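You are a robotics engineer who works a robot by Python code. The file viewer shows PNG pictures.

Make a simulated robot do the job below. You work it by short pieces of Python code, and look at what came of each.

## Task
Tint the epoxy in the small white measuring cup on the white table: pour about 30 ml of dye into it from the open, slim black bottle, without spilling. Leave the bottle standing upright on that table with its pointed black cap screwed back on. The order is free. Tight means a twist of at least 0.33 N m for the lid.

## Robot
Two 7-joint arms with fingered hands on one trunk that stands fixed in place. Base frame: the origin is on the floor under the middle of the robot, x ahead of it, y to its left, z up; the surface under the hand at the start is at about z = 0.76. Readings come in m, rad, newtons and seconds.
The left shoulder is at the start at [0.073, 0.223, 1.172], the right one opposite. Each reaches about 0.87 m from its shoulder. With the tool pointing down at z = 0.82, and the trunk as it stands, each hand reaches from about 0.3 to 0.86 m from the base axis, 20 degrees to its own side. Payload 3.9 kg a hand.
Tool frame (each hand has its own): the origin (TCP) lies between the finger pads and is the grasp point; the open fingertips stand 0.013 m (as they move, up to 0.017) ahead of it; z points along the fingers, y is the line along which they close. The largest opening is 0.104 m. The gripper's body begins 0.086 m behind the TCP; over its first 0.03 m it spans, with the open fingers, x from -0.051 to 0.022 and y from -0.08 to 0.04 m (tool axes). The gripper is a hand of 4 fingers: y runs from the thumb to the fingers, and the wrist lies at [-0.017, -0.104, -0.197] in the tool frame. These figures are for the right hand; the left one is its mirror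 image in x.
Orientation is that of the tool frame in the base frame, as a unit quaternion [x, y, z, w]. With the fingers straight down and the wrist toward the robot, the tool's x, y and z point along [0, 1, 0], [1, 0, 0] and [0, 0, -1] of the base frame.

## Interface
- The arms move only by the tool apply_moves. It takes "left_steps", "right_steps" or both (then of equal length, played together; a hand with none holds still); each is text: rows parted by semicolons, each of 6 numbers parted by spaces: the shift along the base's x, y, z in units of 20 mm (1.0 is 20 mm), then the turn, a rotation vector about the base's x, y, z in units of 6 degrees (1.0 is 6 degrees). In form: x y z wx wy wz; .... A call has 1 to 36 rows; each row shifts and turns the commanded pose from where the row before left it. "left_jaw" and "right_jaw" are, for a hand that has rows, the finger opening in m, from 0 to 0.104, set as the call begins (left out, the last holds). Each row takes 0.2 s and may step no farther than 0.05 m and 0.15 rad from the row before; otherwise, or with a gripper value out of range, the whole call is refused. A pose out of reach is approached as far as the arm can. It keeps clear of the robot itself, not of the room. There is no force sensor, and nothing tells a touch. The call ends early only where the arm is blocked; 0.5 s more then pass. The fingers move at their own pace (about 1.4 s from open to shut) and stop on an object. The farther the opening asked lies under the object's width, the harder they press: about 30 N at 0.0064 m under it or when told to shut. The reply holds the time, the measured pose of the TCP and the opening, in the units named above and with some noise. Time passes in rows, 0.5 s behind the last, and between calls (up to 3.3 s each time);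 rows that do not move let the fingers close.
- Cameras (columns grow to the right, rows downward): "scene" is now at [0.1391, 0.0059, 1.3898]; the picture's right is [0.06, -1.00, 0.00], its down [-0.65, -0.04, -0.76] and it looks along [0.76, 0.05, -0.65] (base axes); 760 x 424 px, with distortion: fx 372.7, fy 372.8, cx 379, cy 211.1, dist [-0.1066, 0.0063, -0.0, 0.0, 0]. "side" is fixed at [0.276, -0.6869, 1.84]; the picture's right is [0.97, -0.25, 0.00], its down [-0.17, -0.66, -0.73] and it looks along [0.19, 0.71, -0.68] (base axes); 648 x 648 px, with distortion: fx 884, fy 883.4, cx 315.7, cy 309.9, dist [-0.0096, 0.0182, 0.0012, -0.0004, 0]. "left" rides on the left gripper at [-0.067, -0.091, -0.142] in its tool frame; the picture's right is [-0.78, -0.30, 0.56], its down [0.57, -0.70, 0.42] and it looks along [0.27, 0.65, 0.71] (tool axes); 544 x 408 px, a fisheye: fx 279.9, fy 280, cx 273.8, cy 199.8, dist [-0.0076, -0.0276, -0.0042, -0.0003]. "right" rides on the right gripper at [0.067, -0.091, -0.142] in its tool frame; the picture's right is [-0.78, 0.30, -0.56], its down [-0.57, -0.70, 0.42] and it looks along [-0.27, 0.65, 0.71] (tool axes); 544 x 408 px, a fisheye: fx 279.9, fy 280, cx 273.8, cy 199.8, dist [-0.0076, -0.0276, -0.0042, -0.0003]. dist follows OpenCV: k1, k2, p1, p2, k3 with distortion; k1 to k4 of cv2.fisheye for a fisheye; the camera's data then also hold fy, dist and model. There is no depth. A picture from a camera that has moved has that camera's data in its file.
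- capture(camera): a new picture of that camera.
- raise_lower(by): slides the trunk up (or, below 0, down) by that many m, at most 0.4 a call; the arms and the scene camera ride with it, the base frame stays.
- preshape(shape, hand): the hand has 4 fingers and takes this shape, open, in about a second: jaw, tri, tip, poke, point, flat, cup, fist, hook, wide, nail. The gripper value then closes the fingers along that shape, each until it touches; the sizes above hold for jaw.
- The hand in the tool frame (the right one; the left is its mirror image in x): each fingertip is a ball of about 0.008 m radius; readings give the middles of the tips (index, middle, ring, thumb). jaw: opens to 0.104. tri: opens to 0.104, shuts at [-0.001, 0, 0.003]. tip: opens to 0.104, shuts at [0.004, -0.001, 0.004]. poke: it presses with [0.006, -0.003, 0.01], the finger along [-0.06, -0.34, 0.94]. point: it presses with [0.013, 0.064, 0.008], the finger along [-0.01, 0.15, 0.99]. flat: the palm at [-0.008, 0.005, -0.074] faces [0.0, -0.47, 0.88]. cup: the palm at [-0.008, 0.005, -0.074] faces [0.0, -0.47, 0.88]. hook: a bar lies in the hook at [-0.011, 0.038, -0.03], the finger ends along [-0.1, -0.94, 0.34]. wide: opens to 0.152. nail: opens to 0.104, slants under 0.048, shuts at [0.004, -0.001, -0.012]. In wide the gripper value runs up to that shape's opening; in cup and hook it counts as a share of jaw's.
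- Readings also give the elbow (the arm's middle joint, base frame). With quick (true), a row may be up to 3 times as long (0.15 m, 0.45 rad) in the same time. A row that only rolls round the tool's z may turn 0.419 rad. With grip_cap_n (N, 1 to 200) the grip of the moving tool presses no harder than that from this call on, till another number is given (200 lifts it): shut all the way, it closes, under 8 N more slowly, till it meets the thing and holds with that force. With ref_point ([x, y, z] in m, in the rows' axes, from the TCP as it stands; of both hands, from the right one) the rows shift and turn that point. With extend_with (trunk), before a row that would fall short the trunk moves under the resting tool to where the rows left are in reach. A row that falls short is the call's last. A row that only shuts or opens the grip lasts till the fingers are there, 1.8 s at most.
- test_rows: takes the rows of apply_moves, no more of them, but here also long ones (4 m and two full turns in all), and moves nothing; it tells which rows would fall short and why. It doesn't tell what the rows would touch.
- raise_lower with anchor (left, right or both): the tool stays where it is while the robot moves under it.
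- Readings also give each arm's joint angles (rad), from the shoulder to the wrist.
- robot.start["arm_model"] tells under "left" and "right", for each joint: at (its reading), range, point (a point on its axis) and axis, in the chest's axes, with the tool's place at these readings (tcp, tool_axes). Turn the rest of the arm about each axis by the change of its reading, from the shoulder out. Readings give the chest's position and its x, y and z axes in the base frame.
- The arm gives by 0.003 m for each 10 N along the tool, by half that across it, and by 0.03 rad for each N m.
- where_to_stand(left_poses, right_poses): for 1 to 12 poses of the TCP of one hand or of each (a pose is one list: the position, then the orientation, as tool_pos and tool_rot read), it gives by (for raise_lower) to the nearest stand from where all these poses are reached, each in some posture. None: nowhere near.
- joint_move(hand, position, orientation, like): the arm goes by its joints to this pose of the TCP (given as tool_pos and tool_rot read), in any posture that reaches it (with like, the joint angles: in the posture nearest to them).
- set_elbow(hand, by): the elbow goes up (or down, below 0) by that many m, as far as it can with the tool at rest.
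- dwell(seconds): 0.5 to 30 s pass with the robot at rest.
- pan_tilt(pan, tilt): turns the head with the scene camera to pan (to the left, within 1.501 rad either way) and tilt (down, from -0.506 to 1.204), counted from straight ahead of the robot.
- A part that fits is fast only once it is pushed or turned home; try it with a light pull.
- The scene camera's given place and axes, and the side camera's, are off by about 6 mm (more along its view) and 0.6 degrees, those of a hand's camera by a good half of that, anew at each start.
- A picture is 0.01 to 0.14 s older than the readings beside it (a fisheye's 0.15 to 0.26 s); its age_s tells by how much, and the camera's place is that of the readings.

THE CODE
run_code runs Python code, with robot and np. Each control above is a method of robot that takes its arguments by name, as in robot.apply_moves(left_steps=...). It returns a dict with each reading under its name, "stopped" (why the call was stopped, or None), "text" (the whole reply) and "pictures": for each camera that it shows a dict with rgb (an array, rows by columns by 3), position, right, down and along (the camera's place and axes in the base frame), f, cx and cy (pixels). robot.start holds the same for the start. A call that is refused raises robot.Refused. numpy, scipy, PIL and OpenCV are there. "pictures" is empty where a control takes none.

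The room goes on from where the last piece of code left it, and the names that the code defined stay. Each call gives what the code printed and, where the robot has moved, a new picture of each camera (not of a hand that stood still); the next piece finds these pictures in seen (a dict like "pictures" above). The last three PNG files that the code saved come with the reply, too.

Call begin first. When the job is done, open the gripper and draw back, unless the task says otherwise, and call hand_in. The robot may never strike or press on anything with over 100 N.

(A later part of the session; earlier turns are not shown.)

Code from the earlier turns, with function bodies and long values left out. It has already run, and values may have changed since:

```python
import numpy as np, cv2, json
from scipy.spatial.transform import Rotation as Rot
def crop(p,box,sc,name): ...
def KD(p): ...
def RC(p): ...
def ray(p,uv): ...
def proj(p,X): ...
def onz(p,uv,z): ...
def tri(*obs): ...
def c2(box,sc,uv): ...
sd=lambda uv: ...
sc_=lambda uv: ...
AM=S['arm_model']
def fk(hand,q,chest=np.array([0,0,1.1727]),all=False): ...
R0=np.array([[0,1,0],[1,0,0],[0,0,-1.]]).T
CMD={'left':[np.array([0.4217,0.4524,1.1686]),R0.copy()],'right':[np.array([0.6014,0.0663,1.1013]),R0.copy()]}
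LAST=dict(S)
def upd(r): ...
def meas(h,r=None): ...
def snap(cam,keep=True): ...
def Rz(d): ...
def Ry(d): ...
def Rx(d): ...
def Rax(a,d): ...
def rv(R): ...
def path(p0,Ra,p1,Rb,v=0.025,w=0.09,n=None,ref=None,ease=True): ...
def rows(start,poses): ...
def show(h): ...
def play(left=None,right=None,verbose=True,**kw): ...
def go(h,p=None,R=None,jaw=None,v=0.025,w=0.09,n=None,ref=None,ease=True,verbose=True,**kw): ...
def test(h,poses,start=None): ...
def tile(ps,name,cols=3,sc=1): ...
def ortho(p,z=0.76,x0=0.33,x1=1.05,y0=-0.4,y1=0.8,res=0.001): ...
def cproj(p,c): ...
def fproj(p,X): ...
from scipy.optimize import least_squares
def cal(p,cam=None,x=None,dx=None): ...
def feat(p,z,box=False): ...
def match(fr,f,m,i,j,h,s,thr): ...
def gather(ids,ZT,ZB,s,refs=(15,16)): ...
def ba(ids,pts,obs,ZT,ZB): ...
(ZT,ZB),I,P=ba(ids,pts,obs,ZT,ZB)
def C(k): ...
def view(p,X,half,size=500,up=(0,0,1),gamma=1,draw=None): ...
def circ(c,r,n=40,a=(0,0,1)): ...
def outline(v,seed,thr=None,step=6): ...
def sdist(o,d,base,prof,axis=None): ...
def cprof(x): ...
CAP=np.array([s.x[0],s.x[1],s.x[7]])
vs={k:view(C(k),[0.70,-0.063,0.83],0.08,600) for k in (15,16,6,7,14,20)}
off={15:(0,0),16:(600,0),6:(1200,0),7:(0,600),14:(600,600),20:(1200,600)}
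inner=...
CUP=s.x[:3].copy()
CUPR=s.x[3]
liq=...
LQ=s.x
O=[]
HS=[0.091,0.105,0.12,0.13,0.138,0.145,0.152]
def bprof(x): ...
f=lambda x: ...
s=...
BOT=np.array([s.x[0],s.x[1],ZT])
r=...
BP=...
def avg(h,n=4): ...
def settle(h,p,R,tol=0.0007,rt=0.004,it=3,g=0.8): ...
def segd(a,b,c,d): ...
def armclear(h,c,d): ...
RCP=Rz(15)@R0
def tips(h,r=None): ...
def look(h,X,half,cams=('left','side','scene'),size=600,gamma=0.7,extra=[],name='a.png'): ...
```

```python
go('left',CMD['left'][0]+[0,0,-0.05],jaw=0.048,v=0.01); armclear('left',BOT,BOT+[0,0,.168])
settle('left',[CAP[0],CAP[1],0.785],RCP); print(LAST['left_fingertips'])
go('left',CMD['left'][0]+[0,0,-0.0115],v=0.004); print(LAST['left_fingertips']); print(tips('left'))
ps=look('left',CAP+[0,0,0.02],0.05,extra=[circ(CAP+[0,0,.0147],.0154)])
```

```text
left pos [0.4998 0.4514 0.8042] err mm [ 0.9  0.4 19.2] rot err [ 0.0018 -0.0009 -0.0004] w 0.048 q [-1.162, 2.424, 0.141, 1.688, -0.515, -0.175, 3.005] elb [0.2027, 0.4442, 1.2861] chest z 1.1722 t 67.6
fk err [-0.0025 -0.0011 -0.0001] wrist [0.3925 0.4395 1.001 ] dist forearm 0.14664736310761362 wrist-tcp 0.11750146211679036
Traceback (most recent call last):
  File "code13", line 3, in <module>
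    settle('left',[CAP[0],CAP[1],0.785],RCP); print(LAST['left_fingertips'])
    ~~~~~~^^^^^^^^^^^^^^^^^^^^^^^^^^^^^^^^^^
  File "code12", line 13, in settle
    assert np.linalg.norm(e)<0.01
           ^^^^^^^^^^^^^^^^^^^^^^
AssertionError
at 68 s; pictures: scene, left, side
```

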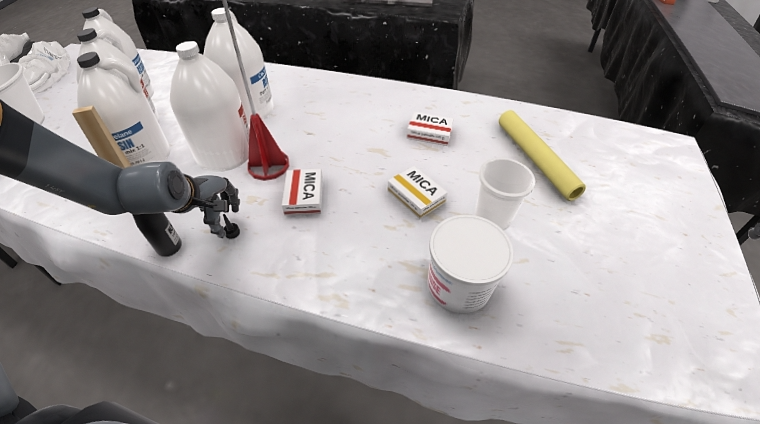

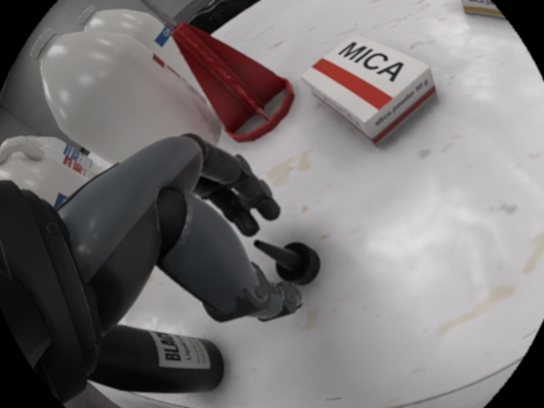

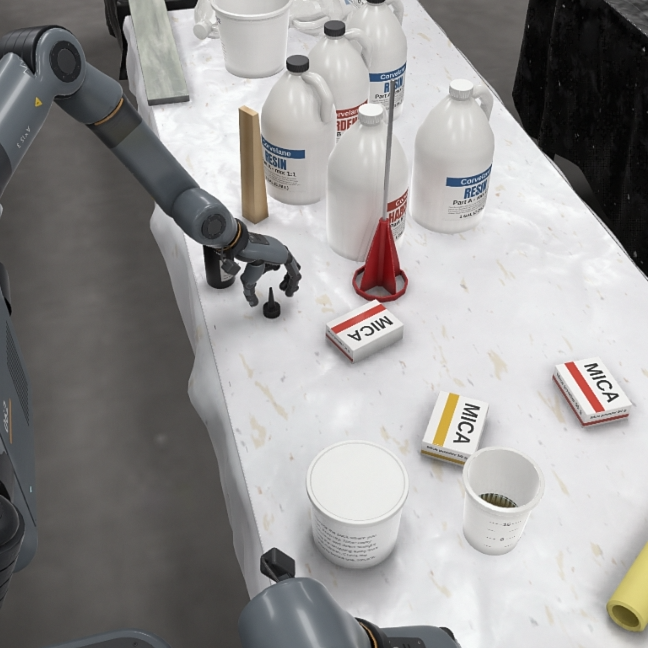

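```python
print(LAST['text'])
def ik(h,p,R,q0,cz=1.1727,elbz=None,wq=0.01):
    rg=np.array(AM[h]['range']); q0=np.array(q0,float)
    def f(q):
        pos,Rm,pts,ax=fk(h,q,np.array([0,0,cz]),True)
        e=[(pos-p)*10,rv(Rm@R.T)*3,(q-q0)*wq]
        if elbz is not None: e.append([(pts[3][2]-elbz)*1])
        return np.concatenate(e)
    s=least_squares(f,np.clip(q0,rg[:,0]+1e-3,rg[:,1]-1e-3),bounds=(rg[:,0],rg[:,1]))
    pos,Rm,pts,ax=fk(h,s.x,np.array([0,0,cz]),True)
    return s.x,np.linalg.norm(pos-p),np.linalg.norm(rv(Rm@R.T)),pts
for cz in (1.1727,1.1,1.25):
  for ez in (-0.15,-0.1,-0.05,0,0.05):
    q,e,er,pts=ik('left',np.r_[CAP[:2],0.7735],RCP,[-0.4,1.3,0.3,2.0,1.1,-0.8,0.9],cz,cz+ez)
    print(cz,ez,np.round(q,2),round(e,4),round(er,3),pts[3],round(segd(pts[4],pts[5],BOT,BOT+[0,0,.168]),3))
```

```text
clock: 67.6
left_tool_pos: [0.4998, 0.4514, 0.8042]
left_tool_rot: [0.61, 0.792, 0.001, -0.001]
left_width: 0.048
left_shape: tri
left_fingertips: [[-0.0104, 0.0327, 0.0034], [0.0114, 0.0316, 0.0042], [0.0303, -0.0066, -0.0535], [-0.0003, -0.0328, 0.0025]]
left_joint angles: [-1.162, 2.424, 0.141, 1.688, -0.515, -0.175, 3.005]
left_elbow: [0.2027, 0.4442, 1.2861]
left hand out of reach, approached as far as the arm can: row 5 (row 5: joint 1, 7 at its end (1 is at the shoulder); short by 0.004 m and 0.0 rad)
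right_tool_pos: [0.4498, -0.3799, 1.0487]
right_tool_rot: [0.708, 0.706, 0.002, -0.001]
right_width: 0.1036
right_shape: jaw
right_fingertips: [[0.0121, 0.0587, 0.0033], [-0.0117, 0.0597, 0.0034], [-0.0346, 0.0596, -0.0005], [-0.0001, -0.0597, 0.0014]]
right_joint angles: [1.126, 2.265, -1.239, 2.122, -1.279, 0.726, -2.96]
right_elbow: [0.0147, -0.4745, 1.311]
left joints allow a turn about the tool's z of: [0.0, -0.175]
trunk travel left (down, up): [-0.625, 0.315]
chest position: [-0.0021, -0.0004, 1.1722]
chest axes: [[1.0, 0.0, 0.0001], [0.0, 1.0, -0.0001], [-0.0001, 0.0001, 1.0]]
head pan, tilt: [0.302, 0.852]
1.1727 -0.15 [-0.21  1.05 -0.19  1.9   0.5  -0.88  0.78] 0.0 0.0 [0.0499 0.4709 1.0228] 0.133
1.1727 -0.1 [-0.17  1.26 -0.35  1.9   0.51 -0.76  0.99] 0.0 0.0 [0.0644 0.4954 1.0724] 0.133
1.1727 -0.05 [-0.05  1.45 -0.59  1.91  0.48 -0.64  1.23] 0.0 0.0 [0.0867 0.5084 1.1217] 0.133
1.1727 0 [ 0.27  1.62 -1.04  1.91  0.37 -0.52  1.52] 0.0 0.0 [0.1162 0.5104 1.1692] 0.133
1.1727 0.05 [ 1.    1.67 -1.89  1.88  0.14 -0.4   1.9 ] 0.0001 0.0 [0.1527 0.5015 1.213 ] 0.133
1.1 -0.15 [-0.23  1.03  0.01  2.04  0.61 -1.08  0.68] 0.0 0.0 [0.0459 0.4707 0.9503] 0.133
1.1 -0.1 [-0.25  1.23 -0.08  2.04  0.66 -0.96  0.84] 0.0 0.0 [0.0495 0.4949 1.0001] 0.133
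1.1 -0.05 [-0.26  1.42 -0.17  2.05  0.69 -0.83  0.99] 0.0 0.0 [0.0599 0.5088 1.0498] 0.133
1.1 0 [-0.2   1.61 -0.33  2.05  0.68 -0.7   1.17] 0.0 0.0 [0.0768 0.5132 1.0994] 0.133
1.1 0.05 [ 0.13  1.79 -0.77  2.06  0.62 -0.56  1.38] 0.0001 0.0 [0.0993 0.5085 1.1463] 0.133
1.25 -0.15 [-0.1   1.08 -0.47  1.7   0.37 -0.66  0.98] 0.0 0.0 [0.0715 0.4714 1.0995] 0.133
1.25 -0.1 [ 0.04  1.28 -0.77  1.69  0.3  -0.55  1.3 ] 0.0 0.0 [0.0994 0.4937 1.1485] 0.133
1.25 -0.05 [ 0.35  1.43 -1.22  1.68  0.13 -0.44  1.7 ] 0.0 0.0 [0.1368 0.5015 1.1961] 0.133
1.25 0 [ 0.88  1.47 -1.9   1.62 -0.18 -0.35  2.24] 0.0001 0.0 [0.1853 0.4932 1.2413] 0.133
1.25 0.05 [ 1.38  1.31 -2.57  1.53 -0.6  -0.33  2.98] 0.0002 0.0 [0.249  0.4607 1.2819] 0.133
at 68 s; pictures: none, as the robot has not moved
```

```python
def play(left=None,right=None,verbose=True,**kw):
    n=max(len(left or []),len(right or []))
    if left and right:
        left=left+[left[-1]]*(n-len(left)); right=right+[right[-1]]*(n-len(right))
    for i in range(0,n,36):
        a=dict(kw)
        if left: a['left_steps']=rows(CMD['left'],left[i:i+36])
        if right: a['right_steps']=rows(CMD['right'],right[i:i+36])
        r=upd(robot.apply_moves(**a))
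        for h,P in(('left',left),('right',right)):
            if P: CMD[h]=[P[i:i+36][-1][0].copy(),P[i:i+36][-1][1].copy()]
        known=('clock','left_','right_','left joints allow','right joints allow','trunk travel','chest','head pan')
        odd=[l for l in r['text'].split('\n') if not l.startswith(known)]
        if odd: print('NOTE',odd)
        if r['stopped'] or 'out of reach' in r['text']:
            print('STOPPED',r['stopped']); print(r['text'])
            for h,P in(('left',left),('right',right)):
                if P: CMD[h]=list(meas(h))
            raise RuntimeError('stopped')
    if verbose:
        for h,P in(('left',left),('right',right)):
            if P: show(h)
    return r
CMD['left']=list(meas('left'))
go('left',CMD['left'][0]+[0,0,0.07],v=0.012)
r=upd(robot.set_elbow(hand='left',by=-0.2)); print(r['text']); show('left')
```

```text
left pos [0.4985 0.4495 0.8744] err mm [-1.3 -1.9  0.2] rot err [0. 0. 0.] w 0.048 q [-0.707, 2.407, -0.192, 1.878, -0.25, -0.112, 2.726] elb [0.1748, 0.4328, 1.3362] chest z 1.1722 t 69.8
clock: 71.6
left_tool_pos: [0.4987, 0.4495, 0.8746]
left_tool_rot: [0.61, 0.792, 0.001, -0.001]
left_width: 0.048
left_shape: tri
left_fingertips: [[-0.0104, 0.0327, 0.0034], [0.0114, 0.0316, 0.0042], [0.0303, -0.0066, -0.0535], [-0.0003, -0.0328, 0.0025]]
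left_joint angles: [-0.843, 2.014, 0.194, 2.04, 0.689, -0.457, 1.491]
left_elbow: [0.11, 0.4903, 1.2688]
left hand out of reach, approached as far as the arm can: row 1
right_tool_pos: [0.45, -0.38, 1.0489]
right_tool_rot: [0.708, 0.706, 0.002, -0.001]
right_width: 0.1036
right_shape: jaw
right_fingertips: [[0.0121, 0.0587, 0.0033], [-0.0117, 0.0597, 0.0034], [-0.0346, 0.0596, -0.0005], [-0.0001, -0.0597, 0.0014]]
right_joint angles: [1.129, 2.267, -1.236, 2.121, -1.274, 0.733, -2.962]
right_elbow: [0.0134, -0.4723, 1.309]
trunk travel left (down, up): [-0.625, 0.315]
chest position: [0.001, -0.0002, 1.1702]
chest axes: [[1.0, 0.0, -0.0001], [0.0, 1.0, 0.0001], [0.0001, -0.0001, 1.0]]
head pan, tilt: [0.302, 0.852]
left pos [0.4987 0.4495 0.8746] err mm [-1.1 -1.9  0.4] rot err [0. 0. 0.] w 0.048 q [-0.843, 2.014, 0.194, 2.04, 0.689, -0.457, 1.491] elb [0.11, 0.4903, 1.2688] chest z 1.1702 t 71.6
at 72 s; pictures: scene, left, side
```

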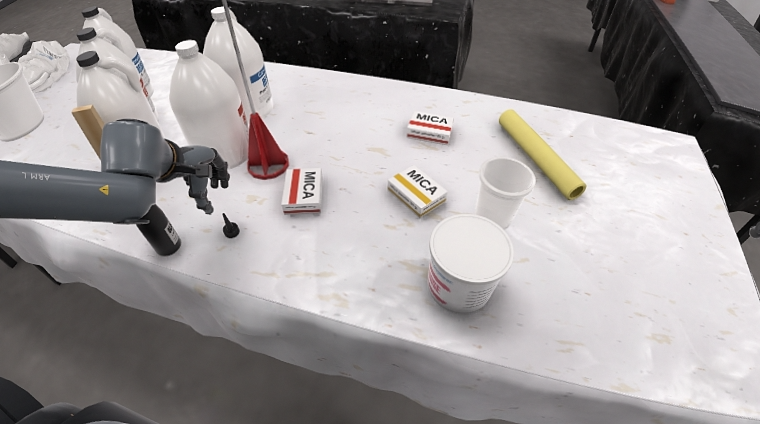

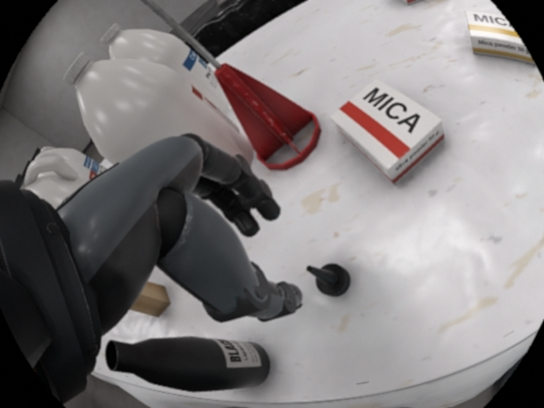

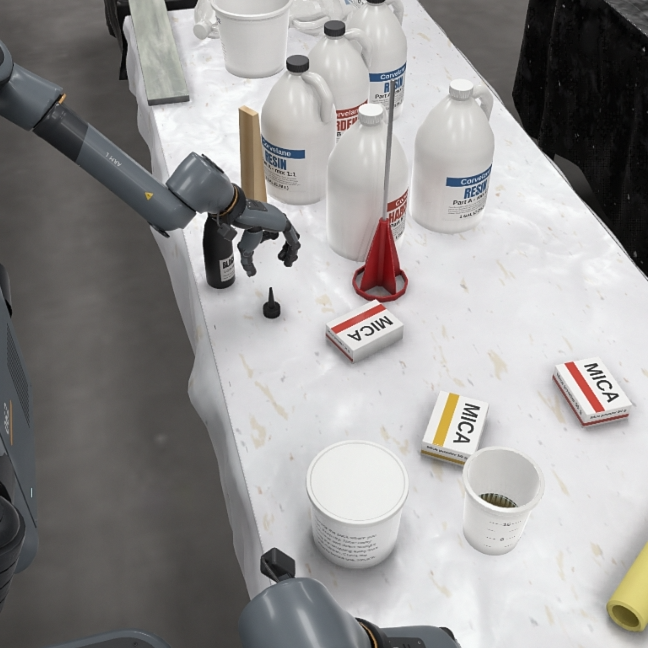

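```python
for i in range(4):
    z0=LAST['left_elbow'][2]
    if z0<1.11: break
    r=upd(robot.set_elbow(hand='left',by=-0.06)); show('left'); print([l for l in r['text'].split('\n') if 'reach' in l])
test('left',path(*CMD['left'],np.r_[CAP[:2],0.7735],RCP,v=0.012))
```

```text
left pos [0.4984 0.4499 0.8742] err mm [-1.4 -1.5 -0. ] rot err [0.0012 0.0016 0.    ] w 0.048 q [-0.929, 2.0, 0.288, 2.035, 0.698, -0.469, 1.466] elb [0.1068, 0.49, 1.2645] chest z 1.1701 t 72.3
['left hand out of reach, approached as far as the arm can: row 1']
left pos [0.4985 0.4497 0.8742] err mm [-1.3 -1.7 -0. ] rot err [0. 0. 0.] w 0.048 q [-0.929, 2.0, 0.286, 2.035, 0.698, -0.469, 1.468] elb [0.1068, 0.49, 1.2645] chest z 1.1701 t 72.8
['left hand out of reach, approached as far as the arm can: row 1']
left pos [0.4986 0.4496 0.8743] err mm [-1.2 -1.8  0.1] rot err [0. 0. 0.] w 0.048 q [-0.929, 2.0, 0.286, 2.035, 0.698, -0.469, 1.468] elb [0.1063, 0.493, 1.2675] chest z 1.1701 t 73.3
['left hand out of reach, approached as far as the arm can: row 1']
left pos [0.4986 0.4496 0.8742] err mm [-1.2 -1.8 -0. ] rot err [0. 0. 0.] w 0.048 q [-0.929, 2.0, 0.286, 2.035, 0.698, -0.469, 1.468] elb [0.1063, 0.493, 1.2675] chest z 1.1701 t 73.8
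['left hand out of reach, approached as far as the arm can: row 1']
left hand would fall short: row 9, 10, 11, 12 (row 9: joint 1, 7 at its end (1 is at the shoulder); short by 0.005 m and 0.0 rad; another posture of the arm reaches the last pose; with extend_with the robot looks for a place from which the rows are in reach)
left fingertips at the last pose, as now bent (base frame): [[0.532, 0.448, 0.771], [0.526, 0.468, 0.77], [0.484, 0.476, 0.827], [0.467, 0.441, 0.771]]
at 74 s; pictures: scene, side
```

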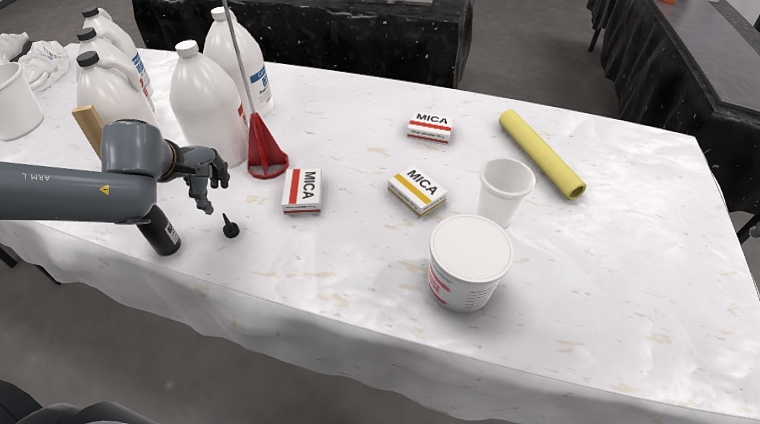

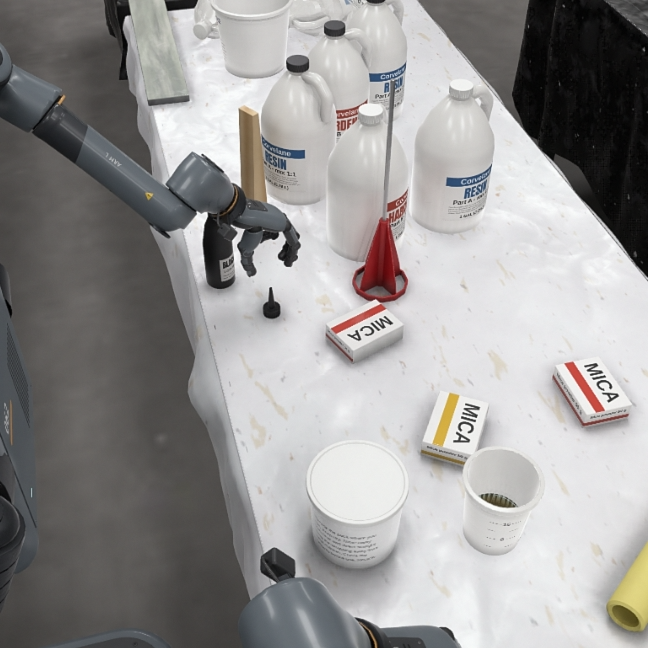

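```python
def Rside(phi):  # left hand, index on top, fingers along azimuth phi
    z=np.array([np.cos(np.radians(phi)),np.sin(np.radians(phi)),0]); x=np.array([0,0,-1.]); return np.array([x,np.cross(z,x),z]).T
def az(a): return np.array([np.cos(np.radians(a)),np.sin(np.radians(a)),0])
HG=0.066
MOUTH_T=np.array([-(0.1675-HG),0,0])
def pourpose(phi,maz,th,lip,mouth_t=None):
    mt=MOUTH_T if mouth_t is None else mouth_t
    m=az(maz); T=Rax(np.cross([0,0,1],m),th); R=T@Rside(phi)
    mc=np.array(lip)-T@(m*0.012)
    return mc-R@mt,R
for cz in (1.17,1.10,1.05):
    print('cz',cz)
    q=[-0.2,1.05,-0.19,1.9,0.5,-0.88,0.78]
    for nm,p,R in [('cap',np.r_[CAP[:2],0.7735],RCP),('cap2',[0.52,0.2,0.7735],Rz(-15)@R0),('bot',BOT+[0,0,HG],Rside(5)),('botpre',BOT+[-0.1,0,HG],Rside(5)),('mid',[0.5,0.25,0.825],Rside(-35)),('mid2',[0.62,0.1,0.95],Rside(-50))]+[('pour%d'%th,*pourpose(-55,-100,th,CUP+[0,0.015,0.05])) for th in (30,60,80,100)]:
        q,e,er,pts=ik('left',np.array(p),R,q,cz,None)
        print(' ',nm,np.round(q,2),round(e,4),round(er,3),'elb',np.round(pts[3],2),'wr',np.round(pts[5],2),'tcp',np.round(p,3))
```

```text
cz 1.17
  cap [-0.21  1.05 -0.19  1.9   0.51 -0.88  0.78] 0.0 0.0 elb [0.05 0.47 1.02] wr [0.39 0.44 0.97] tcp [0.5   0.45  0.774]
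  cap2 [ 0.11  0.83 -0.59  2.04  0.38 -1.03  0.6 ] 0.0 0.0 elb [0.12 0.42 0.97] wr [0.42 0.24 0.97] tcp [0.52  0.2   0.774]
  bot [-0.28 -0.19  0.6   1.87  0.72  0.03  0.86] 0.0 0.0 elb [0.01 0.18 0.89] wr [0.24 0.44 0.81] tcp [0.427 0.561 0.825]
  botpre [-0.65 -0.09  0.44  1.98  0.77  0.19  1.04] 0.0 0.0 elb [-0.09  0.2   0.92] wr [0.14 0.44 0.81] tcp [0.327 0.561 0.825]
  mid [-0.52  0.09 -0.16  1.99  0.67  0.12  0.95] 0.0 0.0 elb [-0.06  0.24  0.91] wr [0.28 0.28 0.81] tcp [0.5   0.25  0.825]
  mid2 [-0.11 -0.24 -0.17  1.96  0.32 -0.37  1.02] 0.0 0.0 elb [0.07 0.15 0.89] wr [0.41 0.18 0.93] tcp [0.62 0.1  0.95]
  pour30 [ 0.27 -0.25 -0.12  1.32  0.14 -0.11  0.71] 0.0 0.0 elb [0.17 0.14 0.91] wr [0.51 0.11 0.87] tcp [0.711 0.004 0.852]
  pour60 [ 0.28 -0.22 -0.15  1.46 -0.19 -0.31  0.55] 0.0 0.0 elb [0.17 0.15 0.91] wr [0.52 0.12 0.94] tcp [0.717 0.037 0.894]
  pour80 [ 0.31 -0.18 -0.2   1.53 -0.37 -0.43  0.44] 0.0 0.0 elb [0.18 0.16 0.91] wr [0.51 0.11 0.99] tcp [0.719 0.045 0.928]
  pour100 [ 0.36 -0.14 -0.29  1.55 -0.54 -0.56  0.32] 0.0 0.0 elb [0.2  0.16 0.91] wr [0.51 0.08 1.03] tcp [0.718 0.04  0.964]
cz 1.1
  cap [-0.25  1.15 -0.04  2.04  0.65 -1.01  0.77] 0.0 0.0 elb [0.05 0.49 0.98] wr [0.39 0.44 0.97] tcp [0.5   0.45  0.774]
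  cap2 [ 0.16  0.91 -0.52  2.19  0.51 -1.17  0.63] 0.0 0.0 elb [0.14 0.44 0.92] wr [0.42 0.24 0.97] tcp [0.52  0.2   0.774]
  bot [-0.17 -0.33  0.73  2.07  0.52 -0.2   0.93] 0.0 0.0 elb [0.05 0.15 0.82] wr [0.24 0.44 0.81] tcp [0.427 0.561 0.825]
  botpre [-0.6  -0.24  0.58  2.21  0.71 -0.07  1.03] 0.0 0.0 elb [-0.07  0.16  0.85] wr [0.14 0.44 0.81] tcp [0.327 0.561 0.825]
  mid [-0.56 -0.09 -0.09  2.22  0.66 -0.15  0.84] 0.0 0.0 elb [-0.06  0.19  0.84] wr [0.28 0.28 0.81] tcp [0.5   0.25  0.825]
  mid2 [-0.05 -0.4  -0.12  2.09  0.21 -0.58  0.99] 0.0 0.0 elb [0.09 0.11 0.83] wr [0.41 0.18 0.93] tcp [0.62 0.1  0.95]
  pour30 [ 0.27 -0.32 -0.1   1.5   0.04 -0.3   0.75] 0.0 0.0 elb [0.17 0.13 0.84] wr [0.51 0.11 0.87] tcp [0.711 0.004 0.852]
  pour60 [ 0.33 -0.2  -0.17  1.6  -0.19 -0.5   0.59] 0.0 0.0 elb [0.19 0.15 0.84] wr [0.52 0.12 0.94] tcp [0.717 0.037 0.894]
  pour80 [ 0.4  -0.12 -0.25  1.65 -0.32 -0.63  0.47] 0.0 0.0 elb [0.21 0.17 0.85] wr [0.51 0.11 0.99] tcp [0.719 0.045 0.928]
  pour100 [ 0.49 -0.04 -0.34  1.66 -0.42 -0.76  0.33] 0.0 0.0 elb [0.23 0.19 0.86] wr [0.51 0.08 1.03] tcp [0.718 0.04  0.964]
cz 1.05
  cap [-0.25  1.19  0.08  2.11  0.75 -1.11  0.75] 0.0 0.0 elb [0.05 0.49 0.94] wr [0.39 0.44 0.97] tcp [0.5   0.45  0.774]
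  cap2 [ 0.22  0.95 -0.45  2.26  0.61 -1.28  0.64] 0.0 0.0 elb [0.15 0.45 0.88] wr [0.42 0.24 0.97] tcp [0.52  0.2   0.774]
  bot [-0.08 -0.37  0.79  2.19  0.39 -0.35  1.  ] 0.0 0.0 elb [0.07 0.14 0.77] wr [0.24 0.44 0.81] tcp [0.427 0.561 0.825]
  botpre [-0.51 -0.34  0.69  2.35  0.67 -0.27  1.01] 0.0 0.0 elb [-0.04  0.14  0.79] wr [0.14 0.44 0.81] tcp [0.327 0.561 0.825]
  mid [-0.55 -0.27 -0.04  2.36  0.61 -0.37  0.77] 0.0 0.0 elb [-0.04  0.14  0.79] wr [0.28 0.28 0.81] tcp [0.5   0.25  0.825]
  mid2 [ 0.03 -0.4  -0.13  2.15  0.09 -0.7   1.11] 0.0 0.0 elb [0.11 0.11 0.79] wr [0.41 0.18 0.93] tcp [0.62 0.1  0.95]
  pour30 [ 0.3  -0.29 -0.14  1.58 -0.07 -0.41  0.9 ] 0.0 0.0 elb [0.18 0.13 0.79] wr [0.51 0.11 0.87] tcp [0.711 0.004 0.852]
  pour60 [ 0.4  -0.11 -0.22  1.68 -0.2  -0.63  0.71] 0.0 0.0 elb [0.21 0.17 0.8 ] wr [0.52 0.12 0.94] tcp [0.717 0.037 0.894]
  pour80 [ 0.49 -0.01 -0.3   1.71 -0.27 -0.77  0.56] 0.0 0.0 elb [0.23 0.2  0.81] wr [0.51 0.11 0.99] tcp [0.719 0.045 0.928]
  pour100 [ 0.6   0.08 -0.39  1.71 -0.33 -0.9   0.4 ] 0.0 0.0 elb [0.26 0.21 0.83] wr [0.51 0.08 1.03] tcp [0.718 0.04  0.964]
at 74 s; pictures: none, as the robot has not moved
```

```python
go('left',[0.50,0.44,0.97],RCP,v=0.02)
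go('left',[0.52,0.28,1.02],R0)
q,e,er,pts=ik('left',np.array([0.52,0.28,1.02]),R0,[0.1,1.1,0.2,2.2,1.2,-1.5,0.5],1.17,1.07); print(q,e,er,pts[3])
def jm(h,p,R,like):
    r=upd(robot.joint_move(hand=h,position=[float(x) for x in p],orientation=[float(x) for x in Rot.from_matrix(R).as_quat()],like=[float(x) for x in like]))
    CMD[h]=[np.array(p,float),R.copy()]; print(r['stopped'],[l for l in r['text'].split('\n') if 'reach' in l or 'joint_move' in l]); show(h); return r
r=jm('left',[0.52,0.28,1.02],R0,q)
P=path(*CMD['left'],np.r_[CAP[:2],0.97],RCP)+path(np.r_[CAP[:2],0.97],RCP,np.r_[CAP[:2],0.7735],RCP,v=0.02)
test('left',P)
```

```text
left pos [0.4989 0.4389 0.9705] err mm [-1.1 -1.1  0.5] rot err [ 0.0028  0.0004 -0.0036] w 0.048 q [-0.735, 1.716, 0.522, 2.169, 1.072, -0.881, 0.99] elb [0.0572, 0.506, 1.2247] chest z 1.1695 t 75.9
left pos [0.5193 0.2783 1.0211] err mm [-0.7 -1.7  1.1] rot err [0.0028 0.0028 0.    ] w 0.048 q [-0.602, 2.091, 0.55, 2.297, 1.251, -0.801, 1.136] elb [0.1254, 0.4732, 1.2994] chest z 1.1695 t 78.6
[ 0.2779  1.1714 -0.1162  2.3312  0.9154 -1.5087  0.8083] 3.190430020240696e-06 1.0106709007011334e-05 [0.1557 0.4831 1.0699]
None []
left pos [0.5204 0.2803 1.02  ] err mm [0.4 0.3 0. ] rot err [0.0014 0.0014 0.0014] w 0.048 q [0.281, 1.168, -0.115, 2.334, 0.913, -1.515, 0.81] elb [0.1565, 0.4836, 1.0681] chest z 1.1694 t 80.8
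every row is in reach
left fingertips at the last pose, as now bent (base frame): [[0.533, 0.449, 0.77], [0.527, 0.469, 0.769], [0.485, 0.478, 0.826], [0.468, 0.442, 0.77]]
at 81 s; pictures: scene, left, side
```

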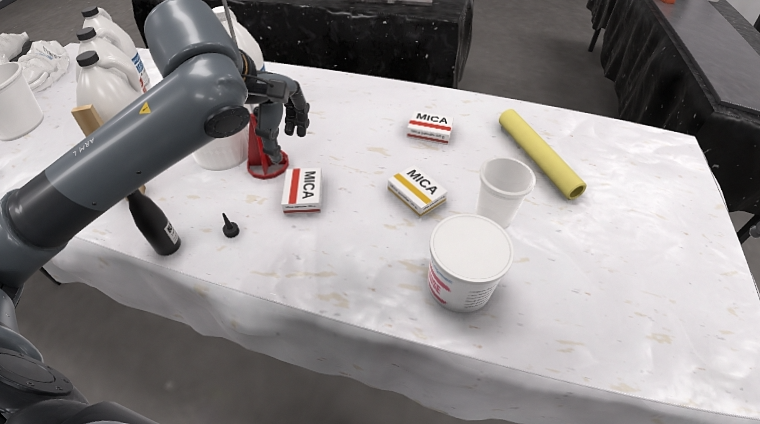

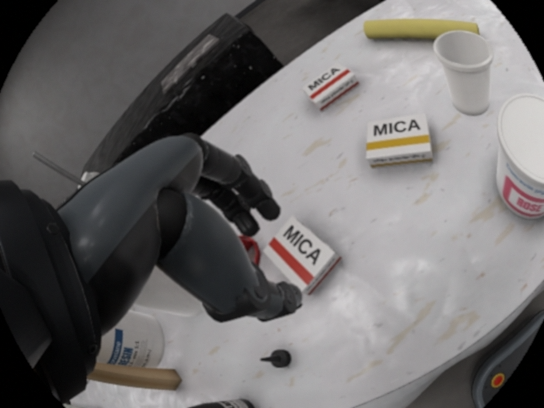

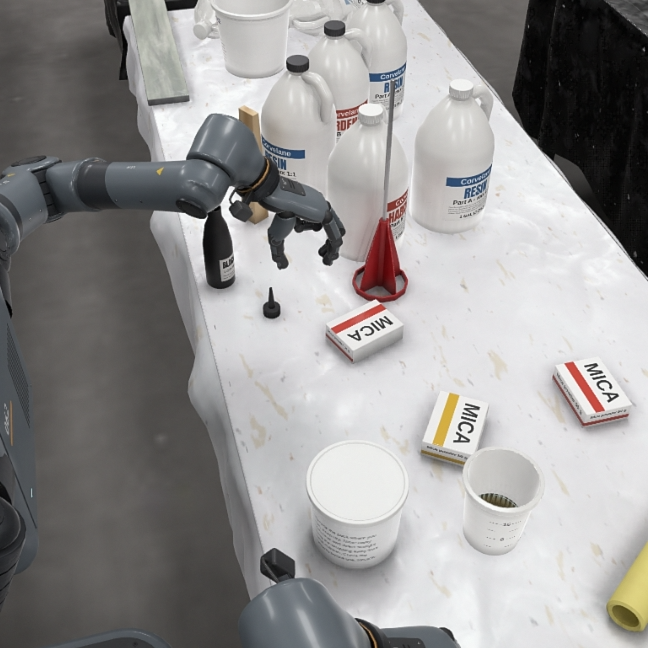

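```python
def armpts(h,q=None):
    q=q if q is not None else LAST[h+'_joint angles']; pos,R,pts,ax=fk(h,q,np.array(LAST['chest position']),True); return pos,R,pts,ax
go('left',np.r_[CAP[:2],0.95],RCP)
go('left',np.r_[CAP[:2],0.86],RCP,v=0.015); armclear('left',BOT,BOT+[0,0,.168]); print(armpts('left')[3][5])
go('left',np.r_[CAP[:2],0.81],RCP,v=0.01); armclear('left',BOT,BOT+[0,0,.168]); print(armpts('left')[3][5])
```

```text
left pos [0.4998 0.4498 0.9489] err mm [-0.  -0.5 -1.1] rot err [-0.0044  0.0008 -0.0036] w 0.048 q [-0.173, 1.096, 0.223, 2.152, 0.817, -1.323, 0.637] elb [0.0614, 0.4837, 1.0411] chest z 1.1695 t 83.5
left pos [0.4993 0.4512 0.859 ] err mm [-0.5  0.9 -1. ] rot err [-0.0032  0.0024 -0.0036] w 0.048 q [-0.22, 1.004, 0.054, 2.059, 0.637, -1.134, 0.639] elb [0.0472, 0.4677, 1.0174] chest z 1.1708 t 85.6
fk err [-0.0004 -0.0014  0.0004] wrist [0.3939 0.4401 1.0562] dist forearm 0.18025800036860534 wrist-tcp 0.11960049268603702
[-0.2575 -0.8983 -0.3559]
left pos [0.4993 0.4493 0.8094] err mm [-0.5 -1.  -0.6] rot err [-0.0044  0.0008 -0.0036] w 0.048 q [-0.218, 0.941, -0.033, 1.976, 0.545, -1.038, 0.635] elb [0.0427, 0.4529, 1.0] chest z 1.1708 t 87.5
fk err [-0.0002 -0.0002  0.0005] wrist [0.3941 0.4394 1.0067] dist forearm 0.14932518100570313 wrist-tcp 0.11823945141813806
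[-0.2539 -0.9002 -0.3538]
at 88 s; pictures: scene, left, side
```

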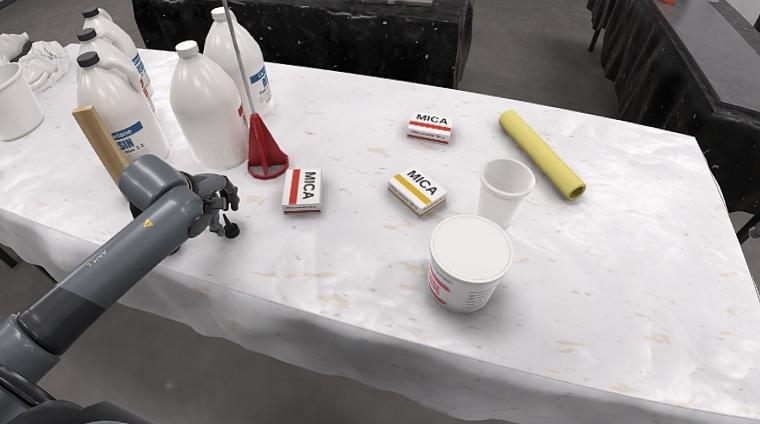

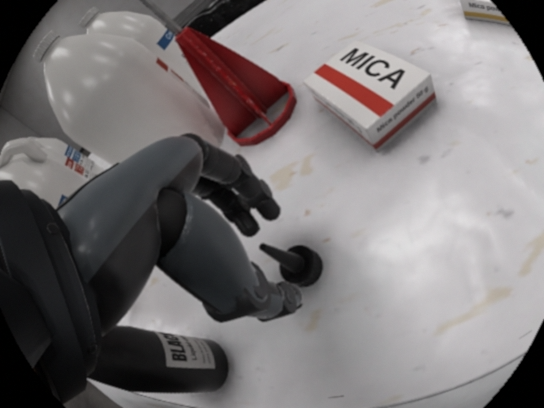

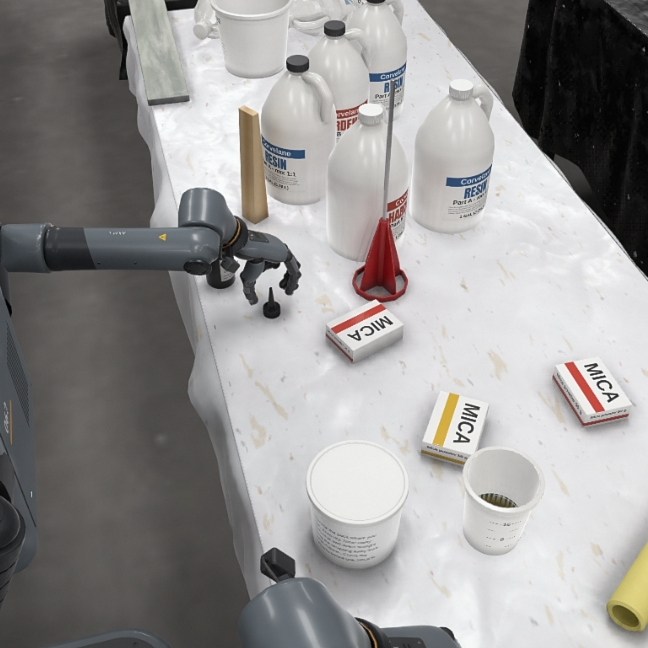

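```python
go('left',np.r_[CAP[:2],0.785],v=0.007)
settle('left',np.r_[CAP[:2],0.785],RCP); print(LAST['left_fingertips'])
go('left',CMD['left'][0]+[0,0,-0.011],v=0.004); print(LAST['left_fingertips']); print(tips('left'))
ps=look('left',CAP+[0,0,0.02],0.05,cams=('left','side'),extra=[circ(CAP+[0,0,.0147],.0154)])
```

```text
left pos [0.499  0.4496 0.7843] err mm [-0.8 -0.7 -0.7] rot err [-0.0032  0.0024 -0.0036] w 0.048 q [-0.213, 0.906, -0.073, 1.925, 0.503, -0.988, 0.63] elb [0.0447, 0.4493, 0.9916] chest z 1.1708 t 89.0
left settled err mm [0.8 0.6 0.1] rot [ 0.0044 -0.0008  0.0076]
[[-0.0104, 0.0327, 0.0034], [0.0114, 0.0316, 0.0042], [0.0303, -0.0066, -0.0535], [-0.0003, -0.0328, 0.0025]]
left pos [0.5005 0.4498 0.7756] err mm [ 0.5 -0.4  0.2] rot err [ 0.0066 -0.0005  0.0057] w 0.048 q [-0.208, 0.888, -0.089, 1.904, 0.469, -0.974, 0.641] elb [0.0448, 0.4446, 0.9849] chest z 1.1708 t 92.7
[[-0.0104, 0.0327, 0.0034], [0.0114, 0.0316, 0.0042], [0.0303, -0.0066, -0.0535], [-0.0003, -0.0328, 0.0025]]
[[0.5348 0.4485 0.7722]
 [0.5279 0.4692 0.7715]
 [0.486  0.477  0.8292]
 [0.469  0.4408 0.773 ]]
at 93 s; pictures: scene, left, side, a.png
```

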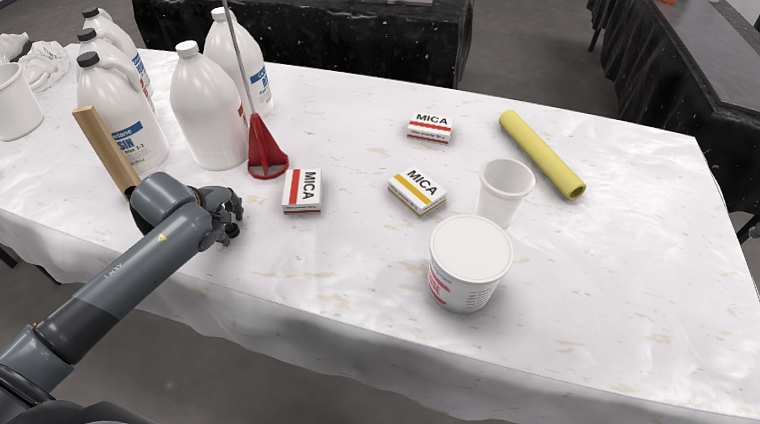

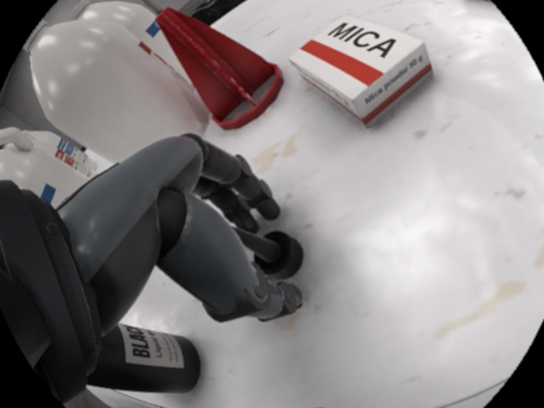

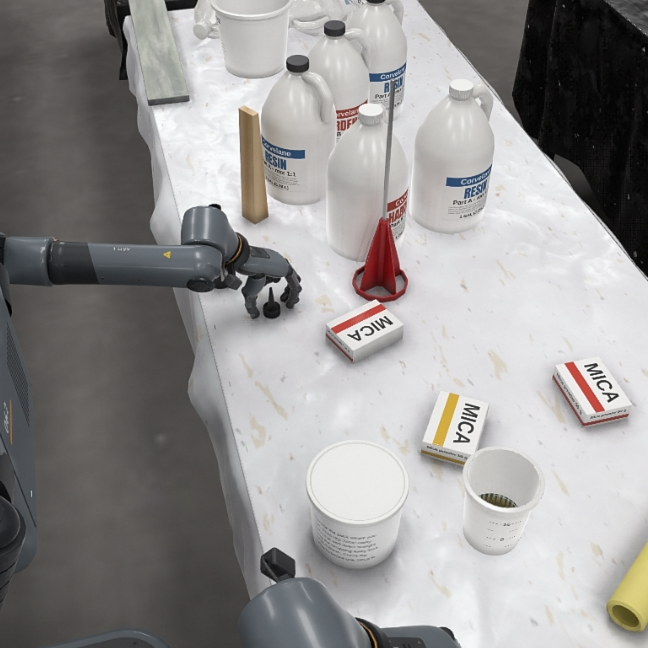

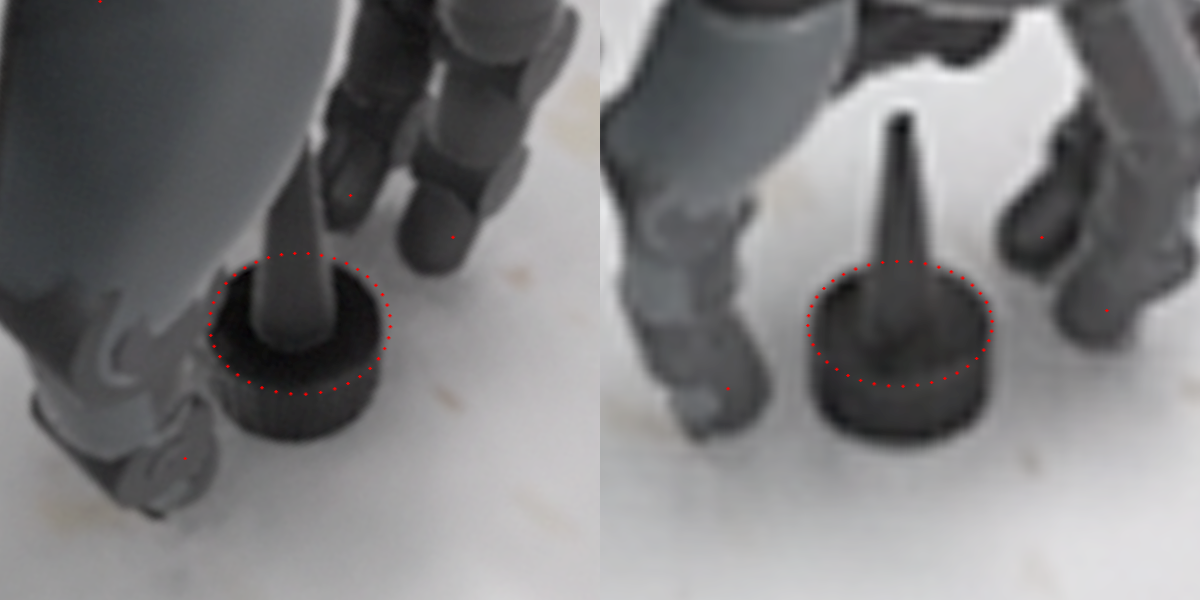

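```python
go('left',CMD['left'][0]+[0,0,-0.003],n=3); print(LAST['left_fingertips'])
go('left',jaw=0.0,n=9,grip_cap_n=7); print(LAST['left_fingertips'])
robot.dwell(seconds=1.0)
ps=look('left',CAP+[0,0,0.02],0.05,cams=('left','side'),extra=[circ(CAP+[0,0,.0147],.0154)]); show('left'); print(LAST['left_fingertips'])
```

```text
left pos [0.4989 0.4497 0.7724] err mm [-1.1 -0.5  0. ] rot err [ 0.0038 -0.0009  0.0029] w 0.048 q [-0.209, 0.885, -0.093, 1.899, 0.466, -0.967, 0.639] elb [0.0418, 0.4455, 0.9855] chest z 1.1709 t 93.7
[[-0.0104, 0.0327, 0.0034], [0.0114, 0.0316, 0.0042], [0.0303, -0.0066, -0.0535], [-0.0003, -0.0328, 0.0025]]
left pos [0.499  0.4495 0.7727] err mm [-1.  -0.7  0.3] rot err [ 0.0038 -0.0009  0.0029] w 0.0237 q [-0.208, 0.885, -0.093, 1.899, 0.468, -0.969, 0.639] elb [0.0463, 0.4461, 0.9835] chest z 1.1708 t 96.7
[[-0.0085, 0.0195, 0.0039], [0.0109, 0.0173, 0.0045], [0.0299, -0.0046, -0.0648], [0.0004, -0.0233, 0.0025]]
left pos [0.499  0.4495 0.7727] err mm [-1.  -0.7  0.3] rot err [ 0.0038 -0.0009  0.0029] w 0.0237 q [-0.208, 0.885, -0.093, 1.899, 0.468, -0.969, 0.639] elb [0.0463, 0.4461, 0.9835] chest z 1.1708 t 96.7
[[-0.0085, 0.0195, 0.0039], [0.0109, 0.0173, 0.0045], [0.0299, -0.0046, -0.0648], [0.0004, -0.0233, 0.0025]]
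at 98 s; pictures: scene, left, side, a.png
```

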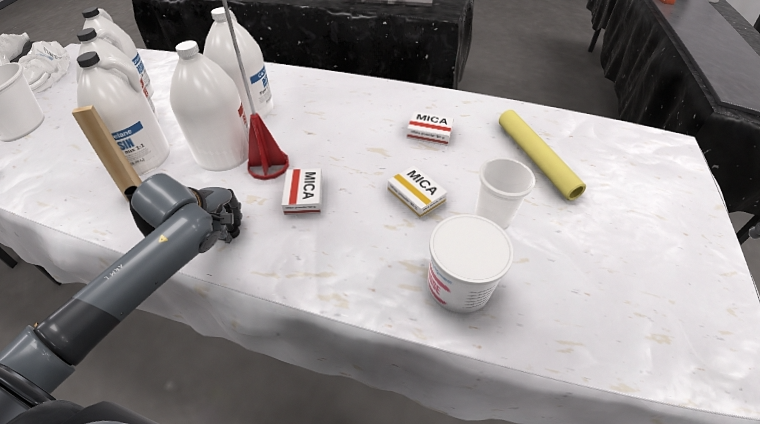

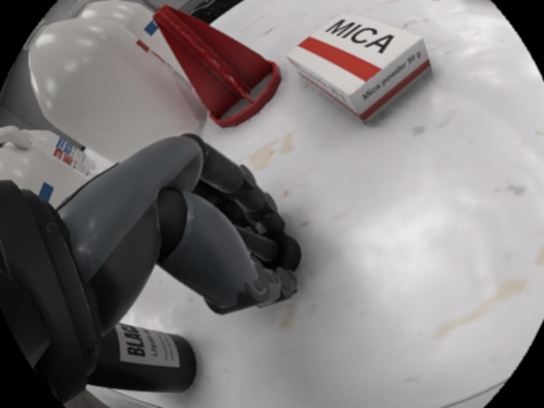

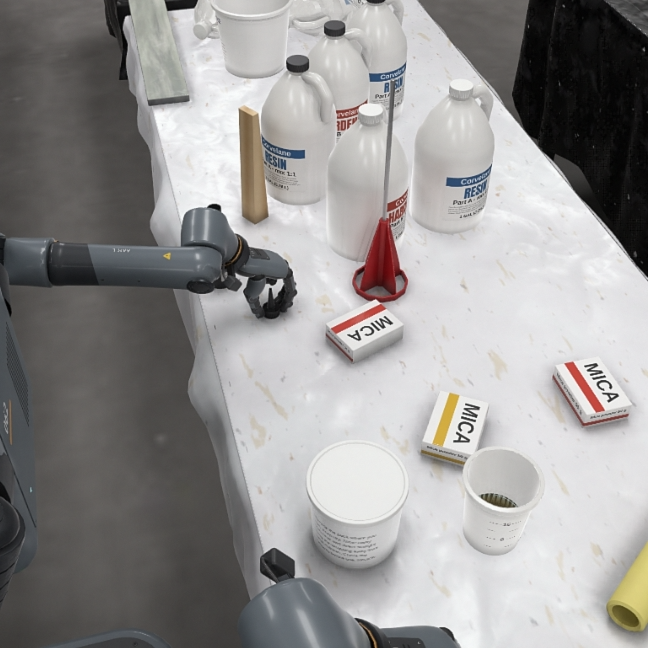

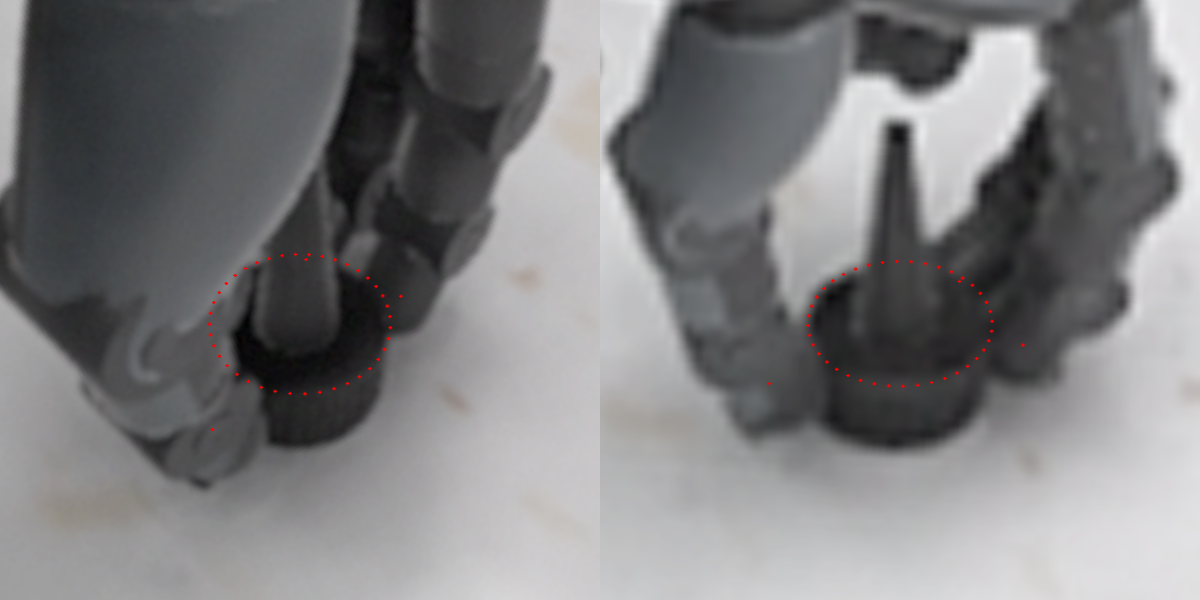

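```python
CAPZ=meas('left')[0][2]
go('left',CMD['left'][0]+[0,0,0.03],v=0.006)
ps=look('left',CAP+[0,0,0.04],0.05,cams=('left','side'))
print(LAST['left_fingertips'])
pr=np.array([0.50,-0.48,1.05]); Rr=Rz(0)@R0
q,e,er,pts=ik('right',pr,Rr,[0.3,1.1,0,2.1,-0.9,1.4,-0.8],1.17,1.07); print(q,e,er,pts[3])
```

```text
left pos [0.4993 0.4494 0.8027] err mm [-0.7 -0.8  0.3] rot err [0.005  0.0007 0.0044] w 0.0237 q [-0.216, 0.92, -0.045, 1.963, 0.511, -1.03, 0.642] elb [0.0463, 0.4517, 0.9941] chest z 1.1708 t 99.8
[[-0.0085, 0.0195, 0.0039], [0.0109, 0.0173, 0.0045], [0.0299, -0.0046, -0.0648], [0.0004, -0.0233, 0.0025]]
[-0.3646  1.5654  0.5533  1.721  -1.637   1.1263 -3.002 ] 0.01749143353713471 0.08856685101140312 [ 0.0604 -0.5133  1.1815]
at 100 s; pictures: scene, left, side, a.png
```

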